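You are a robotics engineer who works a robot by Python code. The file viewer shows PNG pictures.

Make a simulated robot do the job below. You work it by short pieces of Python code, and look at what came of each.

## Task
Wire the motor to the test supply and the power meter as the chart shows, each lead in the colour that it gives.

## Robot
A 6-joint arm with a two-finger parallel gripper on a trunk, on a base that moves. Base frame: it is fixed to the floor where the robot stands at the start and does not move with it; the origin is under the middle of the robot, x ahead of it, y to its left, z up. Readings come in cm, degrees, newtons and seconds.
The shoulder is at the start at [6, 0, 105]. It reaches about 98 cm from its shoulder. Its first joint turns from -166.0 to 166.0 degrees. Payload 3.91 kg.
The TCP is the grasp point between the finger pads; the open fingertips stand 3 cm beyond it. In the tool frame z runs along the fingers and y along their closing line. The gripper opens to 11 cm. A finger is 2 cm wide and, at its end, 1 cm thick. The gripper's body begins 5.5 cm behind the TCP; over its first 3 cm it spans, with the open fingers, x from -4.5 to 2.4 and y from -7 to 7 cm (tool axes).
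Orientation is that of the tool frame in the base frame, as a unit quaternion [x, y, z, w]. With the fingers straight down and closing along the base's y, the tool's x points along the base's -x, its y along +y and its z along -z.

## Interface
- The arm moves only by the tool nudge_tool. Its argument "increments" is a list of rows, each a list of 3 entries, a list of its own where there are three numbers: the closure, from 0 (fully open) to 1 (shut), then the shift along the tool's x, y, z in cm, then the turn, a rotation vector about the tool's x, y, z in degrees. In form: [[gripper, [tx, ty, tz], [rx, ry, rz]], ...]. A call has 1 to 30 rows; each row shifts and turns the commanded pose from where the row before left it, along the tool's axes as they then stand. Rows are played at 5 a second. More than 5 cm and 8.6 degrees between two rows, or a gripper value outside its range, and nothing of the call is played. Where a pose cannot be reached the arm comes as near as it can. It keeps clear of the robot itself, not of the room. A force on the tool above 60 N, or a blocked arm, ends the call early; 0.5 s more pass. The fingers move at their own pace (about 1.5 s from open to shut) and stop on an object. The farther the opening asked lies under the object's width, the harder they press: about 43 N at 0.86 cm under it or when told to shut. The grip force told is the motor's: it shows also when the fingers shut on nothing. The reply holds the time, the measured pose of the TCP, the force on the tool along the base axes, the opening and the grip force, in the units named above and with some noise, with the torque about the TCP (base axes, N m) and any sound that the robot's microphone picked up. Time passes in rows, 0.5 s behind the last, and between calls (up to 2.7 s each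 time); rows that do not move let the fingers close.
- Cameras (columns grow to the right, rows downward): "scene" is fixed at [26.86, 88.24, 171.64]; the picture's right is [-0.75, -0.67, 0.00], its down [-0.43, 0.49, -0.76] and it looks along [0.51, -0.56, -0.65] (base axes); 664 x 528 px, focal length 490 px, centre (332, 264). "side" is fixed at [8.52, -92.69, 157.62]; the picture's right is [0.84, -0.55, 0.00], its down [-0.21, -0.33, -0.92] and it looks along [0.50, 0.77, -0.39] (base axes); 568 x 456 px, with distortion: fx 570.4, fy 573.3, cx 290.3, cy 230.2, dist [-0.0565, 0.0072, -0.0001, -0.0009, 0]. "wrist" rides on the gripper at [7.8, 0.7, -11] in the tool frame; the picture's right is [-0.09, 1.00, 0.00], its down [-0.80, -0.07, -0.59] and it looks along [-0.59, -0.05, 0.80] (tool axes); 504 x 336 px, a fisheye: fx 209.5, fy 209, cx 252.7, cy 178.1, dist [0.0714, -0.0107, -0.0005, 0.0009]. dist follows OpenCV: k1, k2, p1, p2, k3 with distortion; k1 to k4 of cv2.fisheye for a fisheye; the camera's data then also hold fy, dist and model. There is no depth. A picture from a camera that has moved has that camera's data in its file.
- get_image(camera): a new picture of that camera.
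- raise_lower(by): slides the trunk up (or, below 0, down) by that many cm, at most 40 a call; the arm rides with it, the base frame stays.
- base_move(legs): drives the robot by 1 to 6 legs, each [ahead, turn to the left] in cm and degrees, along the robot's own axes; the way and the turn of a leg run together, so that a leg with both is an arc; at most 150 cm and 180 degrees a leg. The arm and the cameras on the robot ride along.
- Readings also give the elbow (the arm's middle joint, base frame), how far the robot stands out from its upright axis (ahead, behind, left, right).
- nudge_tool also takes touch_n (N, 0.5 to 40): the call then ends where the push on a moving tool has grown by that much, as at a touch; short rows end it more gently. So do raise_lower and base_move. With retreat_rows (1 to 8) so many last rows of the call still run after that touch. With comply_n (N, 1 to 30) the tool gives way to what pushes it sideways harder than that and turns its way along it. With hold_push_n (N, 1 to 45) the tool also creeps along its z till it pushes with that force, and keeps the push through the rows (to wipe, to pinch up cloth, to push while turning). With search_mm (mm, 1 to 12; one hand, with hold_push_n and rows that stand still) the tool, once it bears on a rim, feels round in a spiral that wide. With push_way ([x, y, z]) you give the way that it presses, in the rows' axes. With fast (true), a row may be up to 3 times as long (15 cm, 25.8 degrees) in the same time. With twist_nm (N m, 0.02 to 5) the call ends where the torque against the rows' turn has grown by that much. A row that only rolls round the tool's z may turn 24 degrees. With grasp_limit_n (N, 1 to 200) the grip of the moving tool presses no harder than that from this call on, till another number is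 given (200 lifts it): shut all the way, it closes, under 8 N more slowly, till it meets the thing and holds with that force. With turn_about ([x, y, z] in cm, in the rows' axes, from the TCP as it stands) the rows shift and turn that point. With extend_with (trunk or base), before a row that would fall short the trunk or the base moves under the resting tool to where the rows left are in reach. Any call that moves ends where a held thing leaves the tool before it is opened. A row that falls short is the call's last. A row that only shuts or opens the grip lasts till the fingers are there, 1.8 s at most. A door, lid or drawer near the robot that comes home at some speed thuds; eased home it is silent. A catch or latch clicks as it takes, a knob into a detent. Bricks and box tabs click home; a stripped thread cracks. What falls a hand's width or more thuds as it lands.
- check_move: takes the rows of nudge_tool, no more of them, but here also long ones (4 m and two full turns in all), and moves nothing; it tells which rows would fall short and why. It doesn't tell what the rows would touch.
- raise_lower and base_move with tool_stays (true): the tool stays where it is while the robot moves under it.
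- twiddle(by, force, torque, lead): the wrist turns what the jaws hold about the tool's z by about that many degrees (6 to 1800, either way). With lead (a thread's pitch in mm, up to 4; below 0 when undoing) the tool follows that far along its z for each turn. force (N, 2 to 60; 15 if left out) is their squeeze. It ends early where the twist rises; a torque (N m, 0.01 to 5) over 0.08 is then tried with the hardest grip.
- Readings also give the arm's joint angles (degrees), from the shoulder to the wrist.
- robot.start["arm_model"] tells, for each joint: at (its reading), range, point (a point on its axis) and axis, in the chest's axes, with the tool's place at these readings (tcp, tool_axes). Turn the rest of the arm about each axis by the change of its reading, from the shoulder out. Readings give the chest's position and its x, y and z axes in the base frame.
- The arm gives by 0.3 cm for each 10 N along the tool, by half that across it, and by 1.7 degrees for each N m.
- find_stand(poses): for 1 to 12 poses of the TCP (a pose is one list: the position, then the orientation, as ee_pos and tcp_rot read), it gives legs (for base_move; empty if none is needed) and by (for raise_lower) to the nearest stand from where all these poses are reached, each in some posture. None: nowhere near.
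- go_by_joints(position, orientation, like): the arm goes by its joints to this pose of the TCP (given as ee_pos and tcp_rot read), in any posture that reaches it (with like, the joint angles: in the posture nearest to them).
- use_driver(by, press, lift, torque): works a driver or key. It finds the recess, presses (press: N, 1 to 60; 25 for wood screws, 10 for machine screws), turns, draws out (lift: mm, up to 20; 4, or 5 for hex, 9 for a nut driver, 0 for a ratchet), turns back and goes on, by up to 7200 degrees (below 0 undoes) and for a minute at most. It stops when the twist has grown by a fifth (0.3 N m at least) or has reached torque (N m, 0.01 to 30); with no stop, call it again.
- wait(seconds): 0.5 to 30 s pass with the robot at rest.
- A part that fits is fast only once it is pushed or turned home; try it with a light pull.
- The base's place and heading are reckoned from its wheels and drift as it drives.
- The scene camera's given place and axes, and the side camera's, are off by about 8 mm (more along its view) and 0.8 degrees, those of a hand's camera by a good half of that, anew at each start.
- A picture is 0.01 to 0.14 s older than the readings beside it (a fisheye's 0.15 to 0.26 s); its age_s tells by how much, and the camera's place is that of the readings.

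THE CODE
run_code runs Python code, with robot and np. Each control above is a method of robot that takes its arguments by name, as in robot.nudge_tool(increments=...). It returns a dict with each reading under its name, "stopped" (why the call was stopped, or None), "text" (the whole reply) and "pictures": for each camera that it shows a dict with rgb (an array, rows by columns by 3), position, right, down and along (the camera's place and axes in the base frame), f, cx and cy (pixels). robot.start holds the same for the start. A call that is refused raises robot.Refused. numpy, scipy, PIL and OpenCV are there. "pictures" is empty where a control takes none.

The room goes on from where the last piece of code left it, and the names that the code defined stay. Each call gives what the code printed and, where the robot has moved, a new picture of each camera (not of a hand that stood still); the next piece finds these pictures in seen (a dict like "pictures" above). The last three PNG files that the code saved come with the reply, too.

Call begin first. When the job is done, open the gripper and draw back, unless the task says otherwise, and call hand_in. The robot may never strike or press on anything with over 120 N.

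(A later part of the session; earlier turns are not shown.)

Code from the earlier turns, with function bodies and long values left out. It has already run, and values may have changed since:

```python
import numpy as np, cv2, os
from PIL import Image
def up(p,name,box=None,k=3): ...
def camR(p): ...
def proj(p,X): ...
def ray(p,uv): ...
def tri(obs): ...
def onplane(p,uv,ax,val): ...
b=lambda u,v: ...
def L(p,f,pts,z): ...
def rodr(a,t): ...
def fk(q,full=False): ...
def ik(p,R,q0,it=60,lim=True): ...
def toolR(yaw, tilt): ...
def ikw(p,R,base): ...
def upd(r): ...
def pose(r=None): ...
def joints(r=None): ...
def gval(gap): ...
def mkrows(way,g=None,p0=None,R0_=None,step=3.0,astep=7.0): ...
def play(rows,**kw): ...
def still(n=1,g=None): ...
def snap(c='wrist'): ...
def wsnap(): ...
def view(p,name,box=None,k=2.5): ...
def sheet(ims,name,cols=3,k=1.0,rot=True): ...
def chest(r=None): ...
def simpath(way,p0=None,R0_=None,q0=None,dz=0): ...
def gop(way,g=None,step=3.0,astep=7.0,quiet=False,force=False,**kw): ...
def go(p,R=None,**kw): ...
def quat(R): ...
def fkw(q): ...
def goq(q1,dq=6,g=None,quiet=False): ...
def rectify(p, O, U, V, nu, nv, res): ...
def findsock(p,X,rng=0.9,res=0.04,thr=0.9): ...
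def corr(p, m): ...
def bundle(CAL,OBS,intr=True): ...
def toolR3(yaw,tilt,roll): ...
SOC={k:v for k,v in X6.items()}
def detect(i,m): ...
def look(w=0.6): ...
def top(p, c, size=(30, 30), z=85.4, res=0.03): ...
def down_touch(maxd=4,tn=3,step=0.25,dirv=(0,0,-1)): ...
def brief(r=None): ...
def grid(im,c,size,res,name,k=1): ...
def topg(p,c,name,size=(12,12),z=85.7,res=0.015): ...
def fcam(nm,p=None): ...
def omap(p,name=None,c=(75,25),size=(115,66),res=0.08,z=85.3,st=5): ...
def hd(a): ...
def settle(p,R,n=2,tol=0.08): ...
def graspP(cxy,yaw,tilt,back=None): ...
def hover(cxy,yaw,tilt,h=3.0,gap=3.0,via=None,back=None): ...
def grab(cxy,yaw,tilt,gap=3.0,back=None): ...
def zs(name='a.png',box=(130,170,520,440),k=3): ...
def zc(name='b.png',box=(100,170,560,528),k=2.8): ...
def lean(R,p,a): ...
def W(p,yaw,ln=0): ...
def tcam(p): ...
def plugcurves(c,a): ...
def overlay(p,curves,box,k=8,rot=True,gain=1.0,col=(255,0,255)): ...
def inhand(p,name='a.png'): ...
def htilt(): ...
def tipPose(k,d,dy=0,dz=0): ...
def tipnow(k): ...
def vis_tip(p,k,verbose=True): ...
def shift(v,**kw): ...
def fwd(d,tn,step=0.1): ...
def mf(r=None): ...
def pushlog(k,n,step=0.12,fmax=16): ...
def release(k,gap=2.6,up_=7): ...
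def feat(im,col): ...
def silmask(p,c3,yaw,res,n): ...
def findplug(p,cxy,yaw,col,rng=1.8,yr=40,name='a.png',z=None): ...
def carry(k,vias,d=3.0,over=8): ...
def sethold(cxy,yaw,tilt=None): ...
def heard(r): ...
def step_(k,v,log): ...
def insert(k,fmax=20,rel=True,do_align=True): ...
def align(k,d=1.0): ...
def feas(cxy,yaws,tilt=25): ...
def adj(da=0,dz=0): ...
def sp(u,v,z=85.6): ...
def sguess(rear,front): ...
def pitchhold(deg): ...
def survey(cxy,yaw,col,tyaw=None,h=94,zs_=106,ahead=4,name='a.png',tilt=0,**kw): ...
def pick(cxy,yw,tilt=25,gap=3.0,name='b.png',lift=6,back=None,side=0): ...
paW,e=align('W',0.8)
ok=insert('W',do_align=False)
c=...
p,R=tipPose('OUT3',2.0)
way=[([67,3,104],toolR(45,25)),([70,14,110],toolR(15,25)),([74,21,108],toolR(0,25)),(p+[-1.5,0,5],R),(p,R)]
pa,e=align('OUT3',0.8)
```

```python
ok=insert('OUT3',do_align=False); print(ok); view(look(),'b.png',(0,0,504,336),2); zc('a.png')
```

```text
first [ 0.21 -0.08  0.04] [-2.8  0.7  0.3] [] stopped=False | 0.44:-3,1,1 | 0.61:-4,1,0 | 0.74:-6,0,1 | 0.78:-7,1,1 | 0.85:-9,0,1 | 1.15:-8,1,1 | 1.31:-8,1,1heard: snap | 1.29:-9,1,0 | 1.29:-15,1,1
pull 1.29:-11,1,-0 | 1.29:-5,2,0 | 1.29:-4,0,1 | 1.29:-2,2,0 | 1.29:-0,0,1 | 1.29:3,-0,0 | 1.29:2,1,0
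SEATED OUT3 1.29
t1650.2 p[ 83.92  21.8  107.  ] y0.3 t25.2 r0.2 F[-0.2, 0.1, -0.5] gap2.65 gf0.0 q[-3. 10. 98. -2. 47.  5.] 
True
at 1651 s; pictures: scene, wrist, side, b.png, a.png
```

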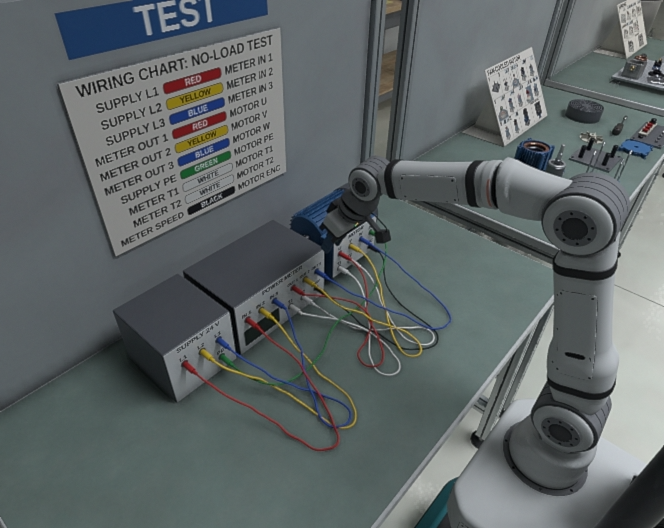

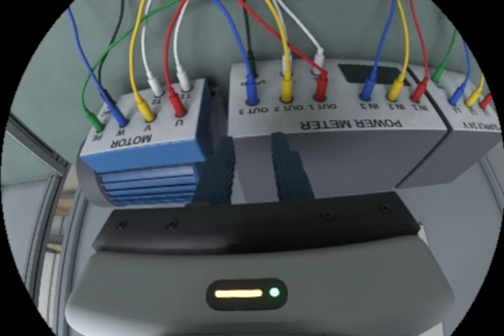

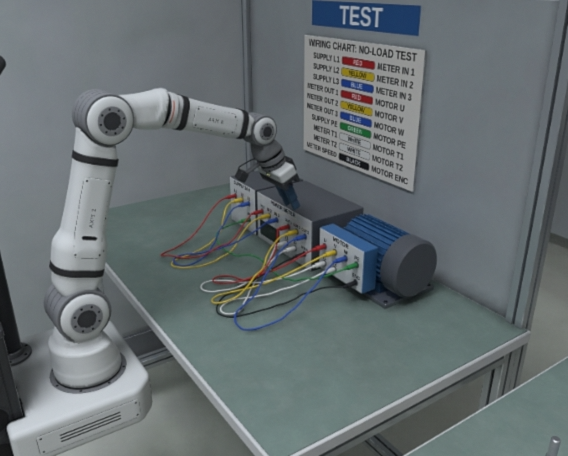

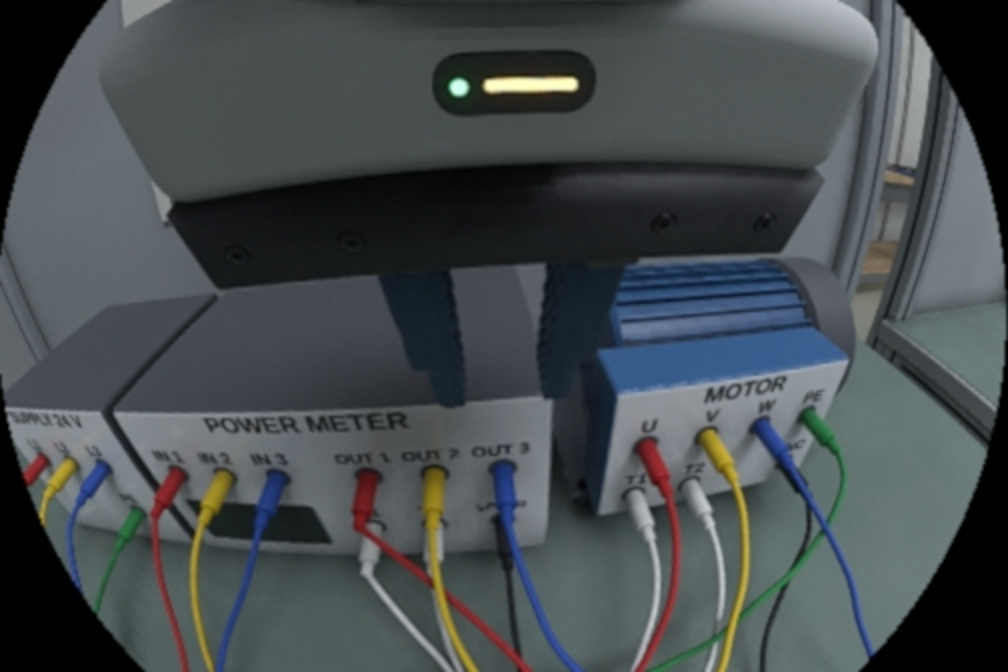

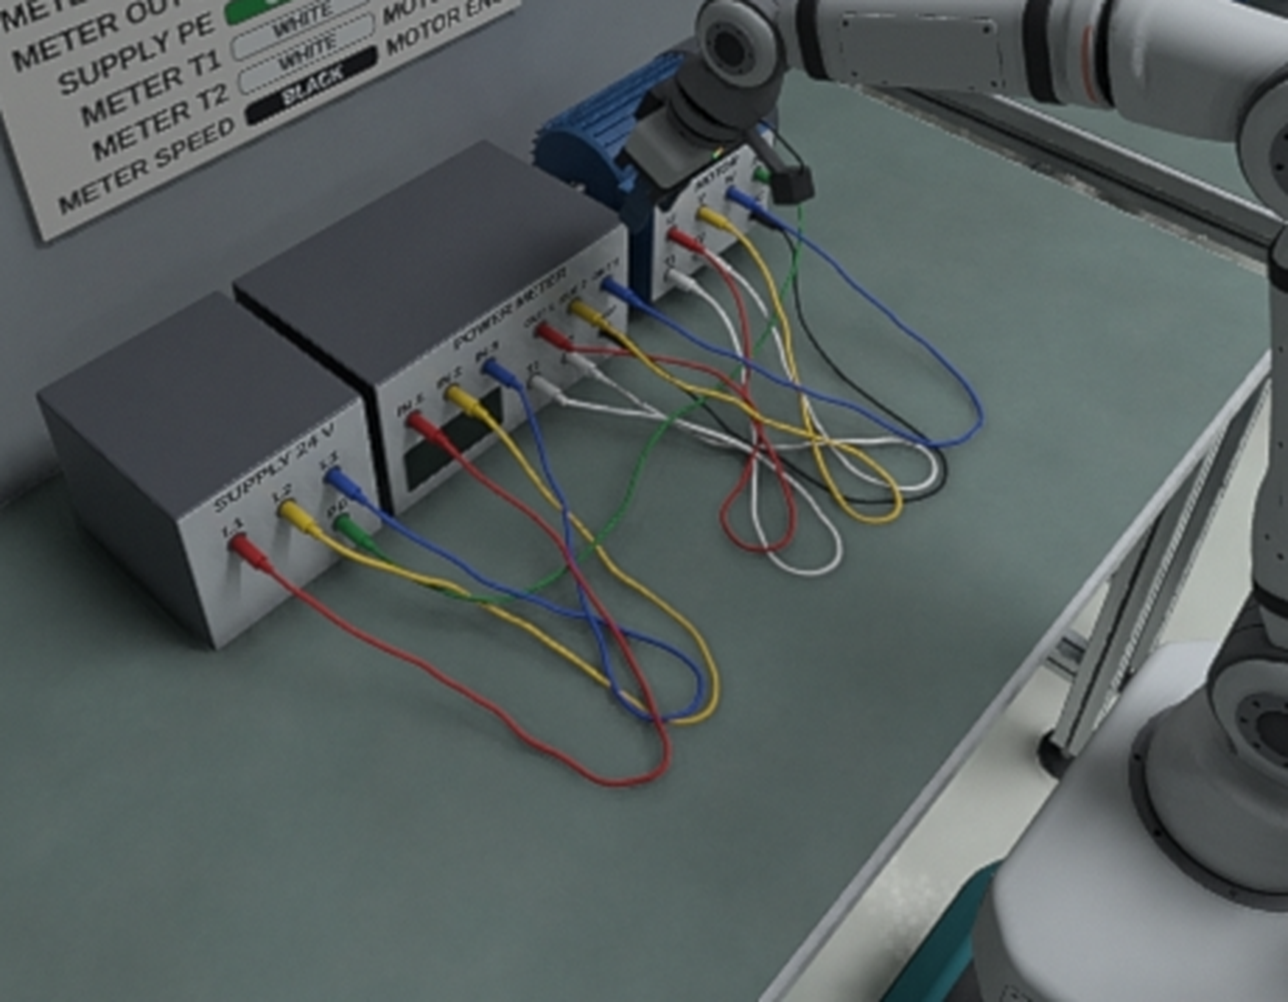

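```python
ims=[]
for yy in (7,31,54):
    gop([([86,yy,108],toolR(0,28))],g=gval(9),step=2,quiet=True)
    pa=look(0.6); im=pa['rgb'][::-1,::-1][195:336,110:400]
    im=(255*(im/255.)**0.8).astype(np.uint8)
    ims.append(cv2.resize(im,None,fx=4,fy=4,interpolation=cv2.INTER_CUBIC))
for n,im in zip('abc',ims): Image.fromarray(im).save(n+'.png')
brief()
```

```text
t1660.7 p[ 85.95  54.18 108.  ] y-0.2 t28.0 r0.1 F[0.5, 0.1, 0.4] gap9.05 gf0.1 q[-36.  29.  69. -19.  60.  43.] ['mean force: [-0.43, -0.26, 0.29]']
at 1661 s; pictures: scene, wrist, side, a.png, b.png, c.png
```

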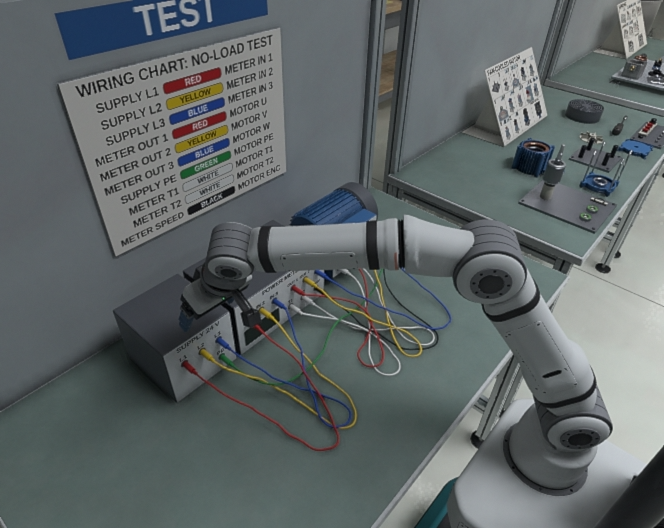

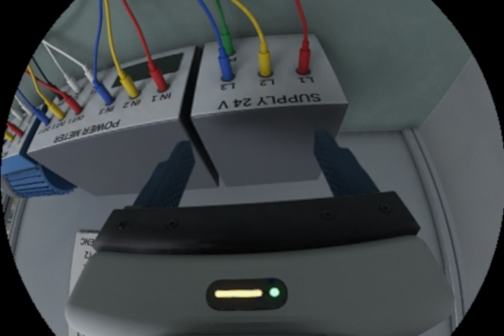

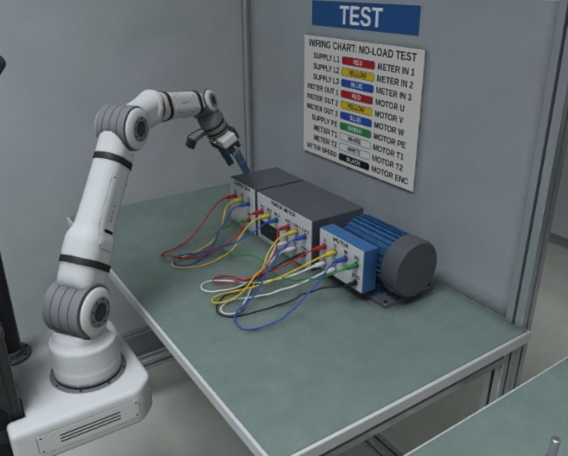

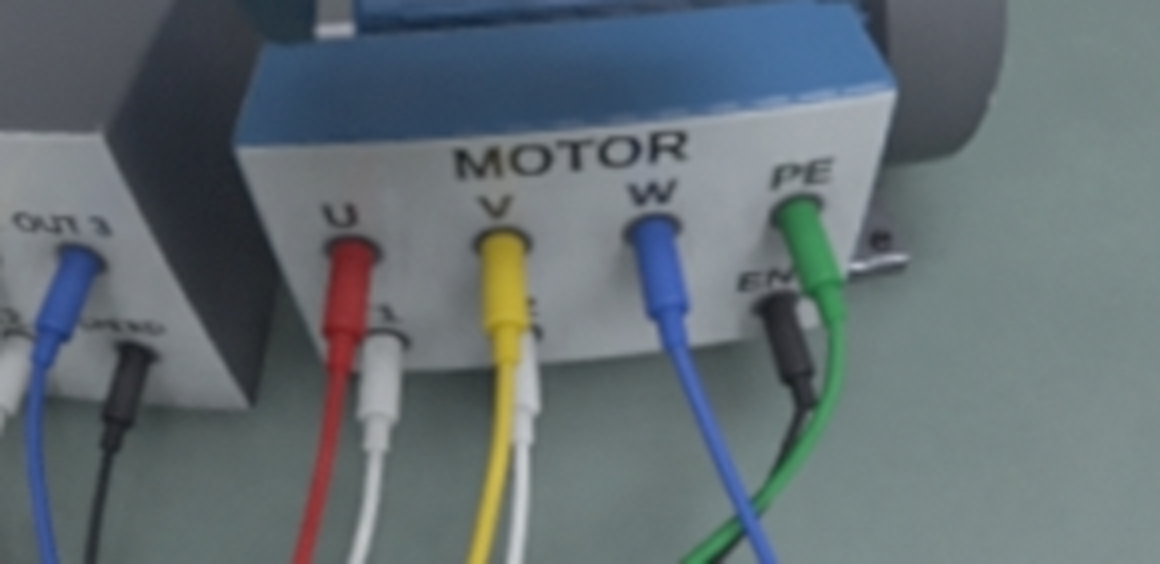

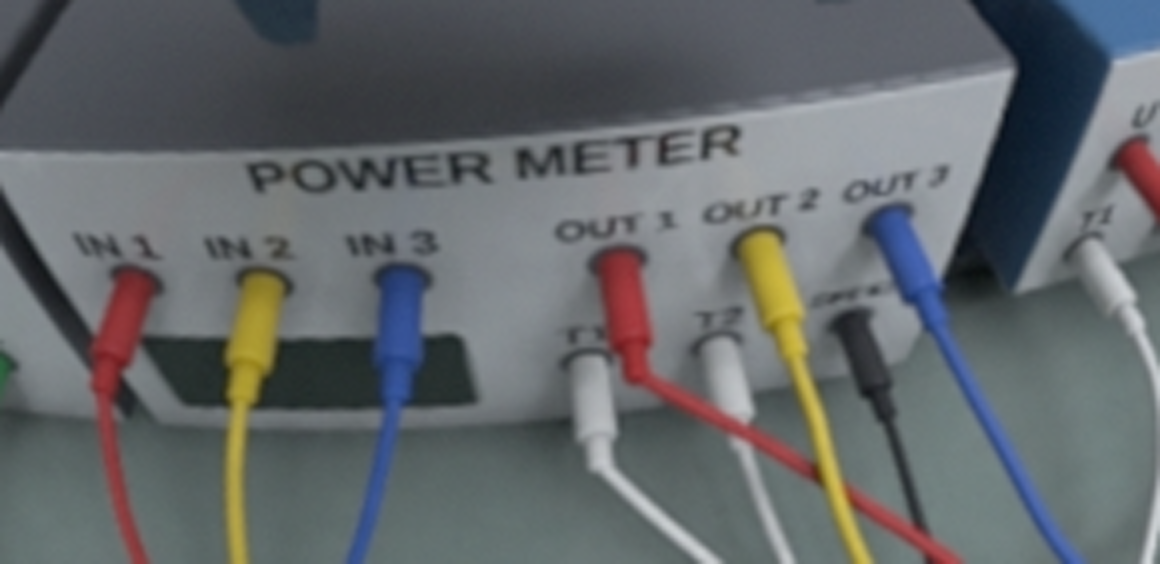

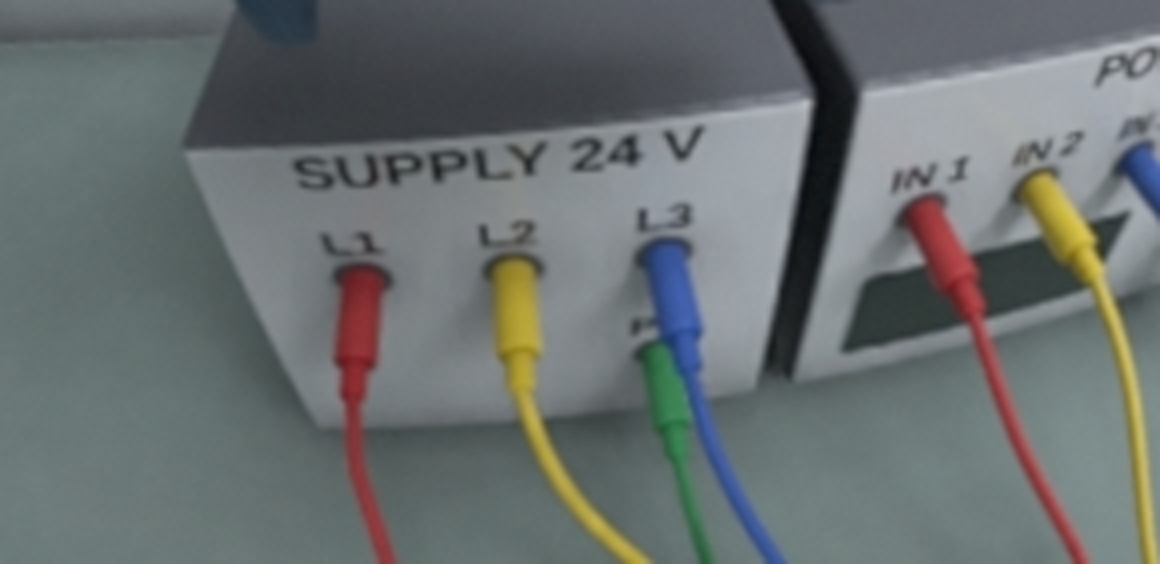

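```python
way=[([78,48,118],toolR(0,22)),([62,22,126],toolR(0,10))]
print(simpath(way)); gop(way,g=0.0,step=2)
upd(robot.wait(seconds=3)); brief()
now=fcam('scene')['rgb']; st=robot.start['pictures']['scene']['rgb']
Image.fromarray(np.hstack([cv2.resize(i[160:470,90:480],None,fx=2,fy=2,interpolation=cv2.INTER_CUBIC) for i in (st,now)])).save('a.png')
Image.fromarray(cv2.resize(now[30:265,50:300],None,fx=4,fy=4,interpolation=cv2.INTER_CUBIC)).save('b.png')
zs('c.png',(150,160,450,350),4.5)
```

```text
{'ok': True, 'err': np.float64(0.0), 'margin': np.float64(22.4), 'q6min': np.float64(61.2), 'qend': array([ -6., -13.,  90.,  -1.,  93.,   7.])}
t1666.1 p[ 62.08  21.94 125.85] y0.6 t10.3 r0.2 F[-0.8, 0.0, 0.7] gap11.01 gf0.1 q[ -6. -13.  90.  -1.  92.   6.] 
t1669.1 p[ 62.08  21.94 125.85] y0.6 t10.3 r0.1 F[0.5, -0.2, 0.2] gap11.01 gf0.1 q[ -6. -13.  90.  -1.  92.   6.] ['mean force: [-0.08, 0.02, 0.02]']
at 1669 s; pictures: scene, wrist, side, a.png, b.png, c.png
```

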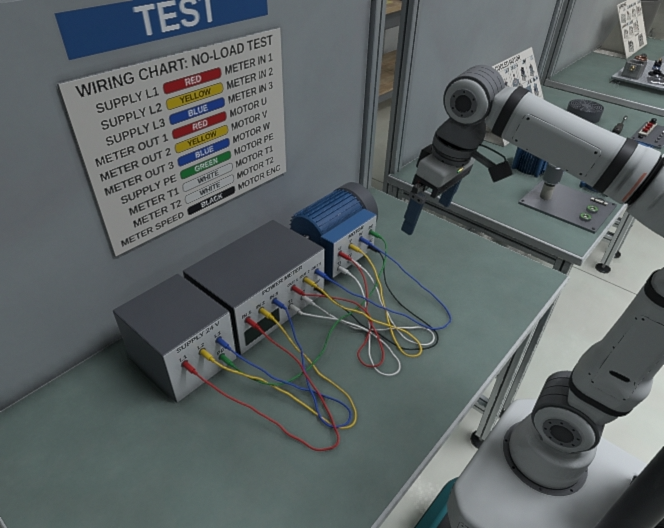

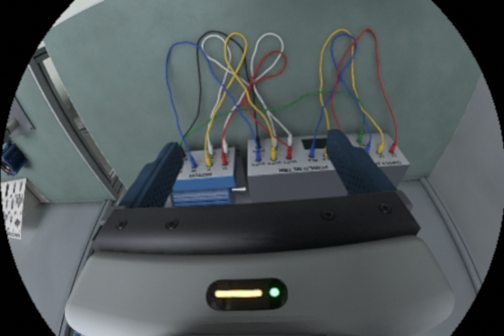

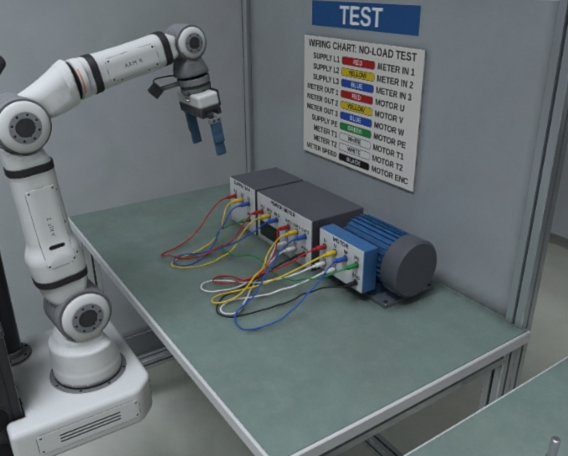

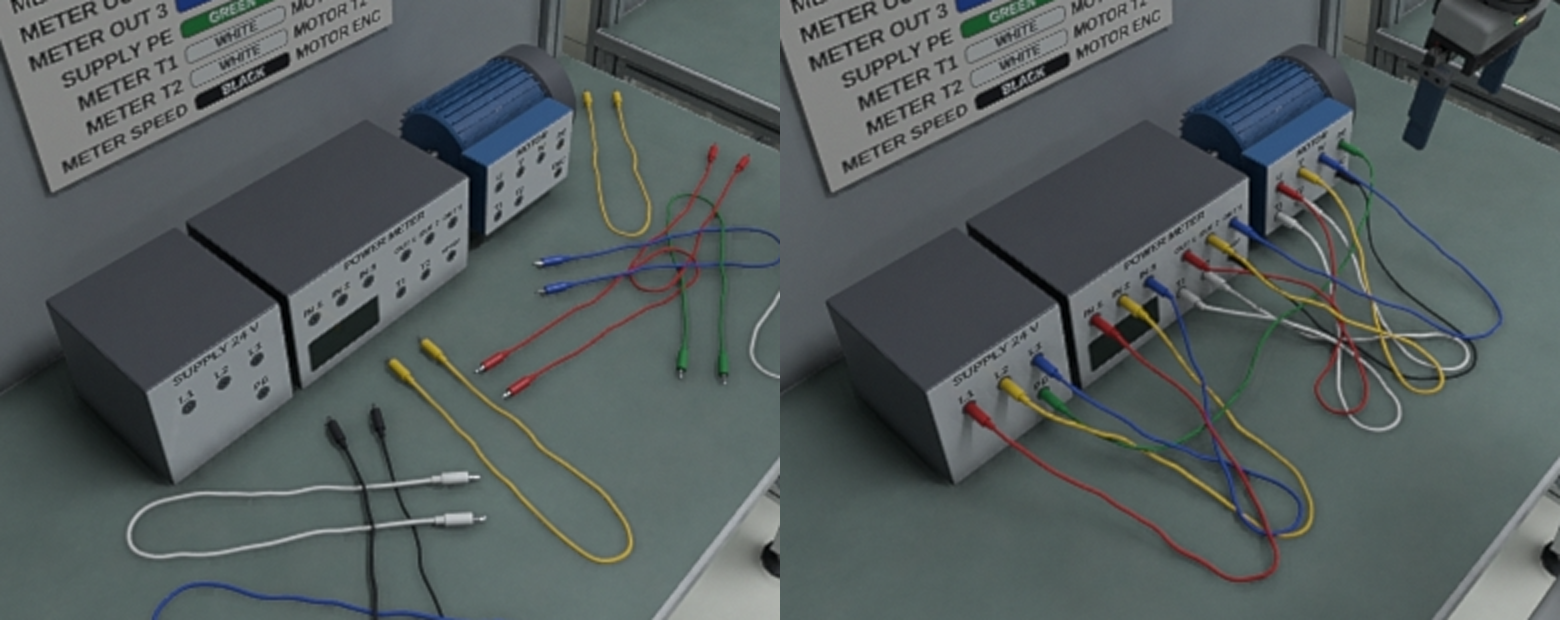

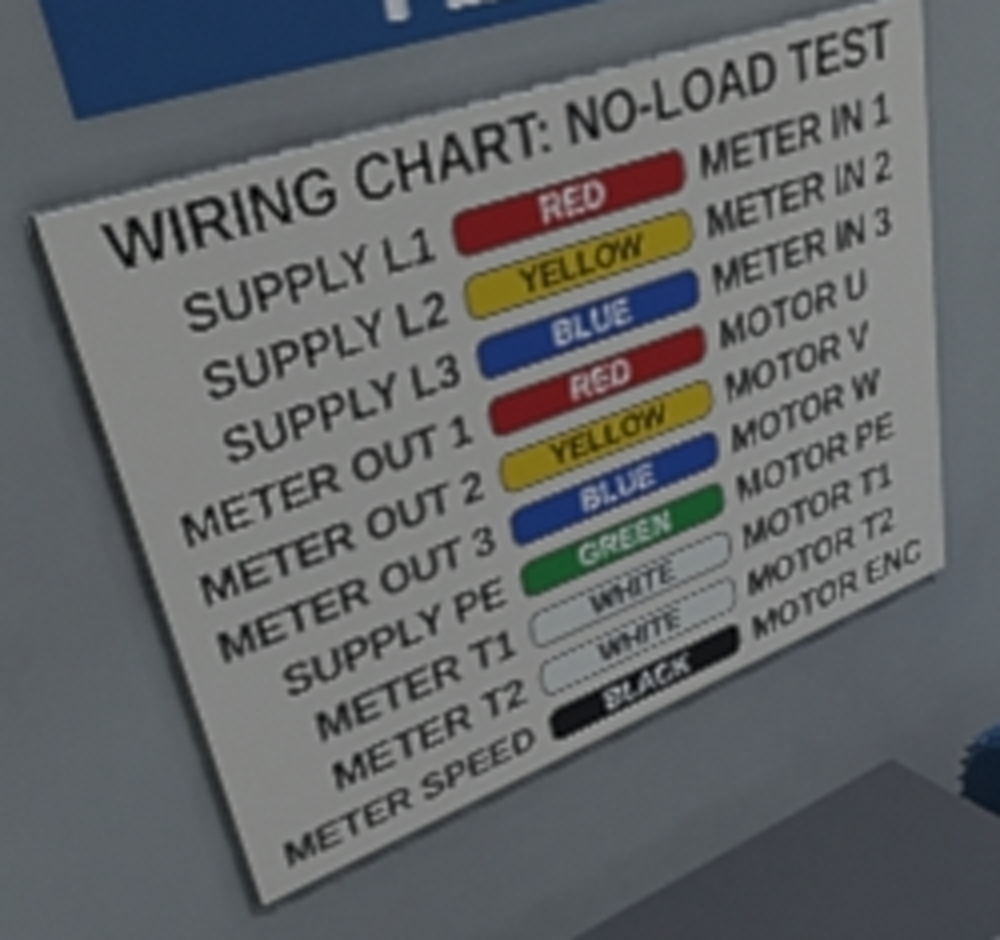

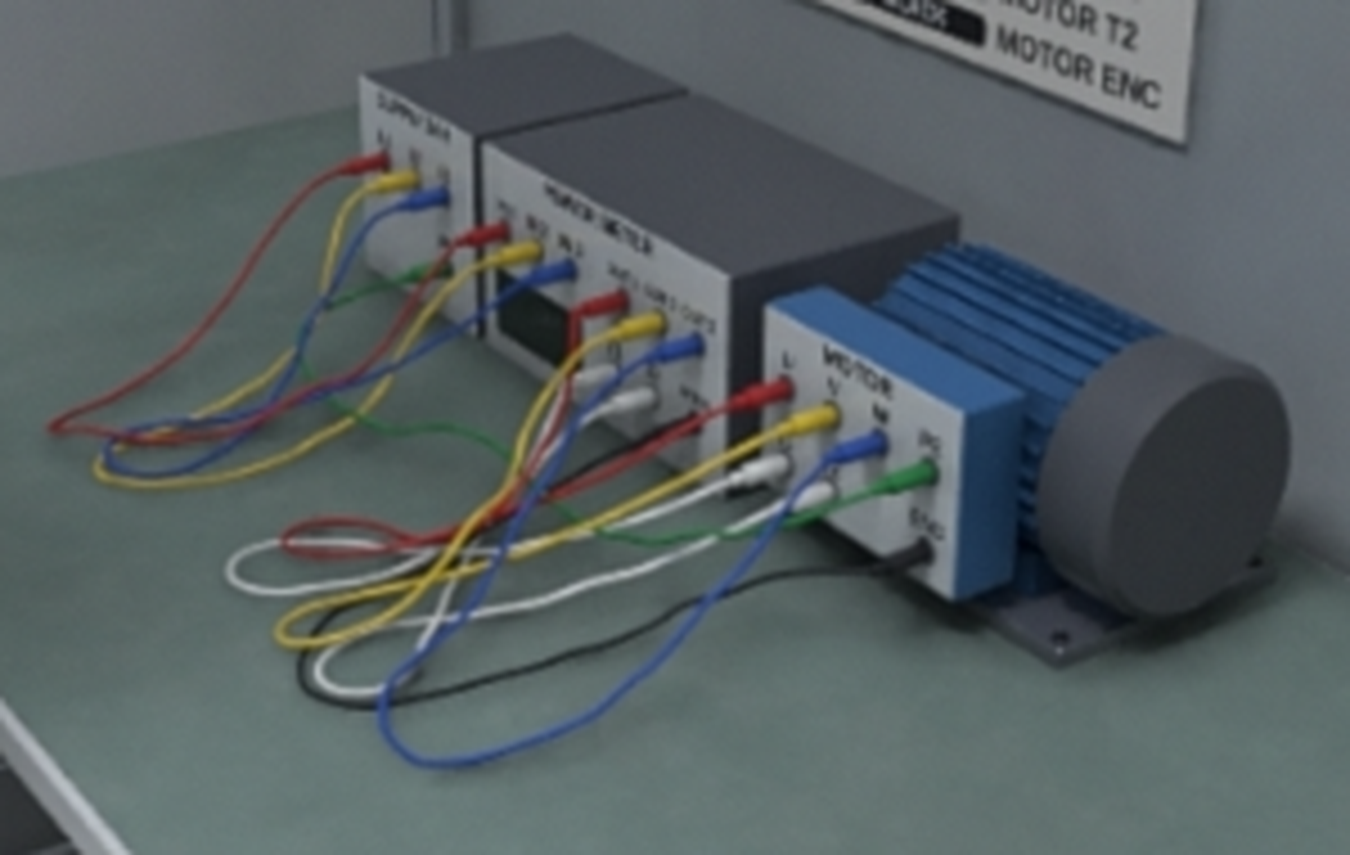

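Request:
hand_in()

```text
Handed in.
```

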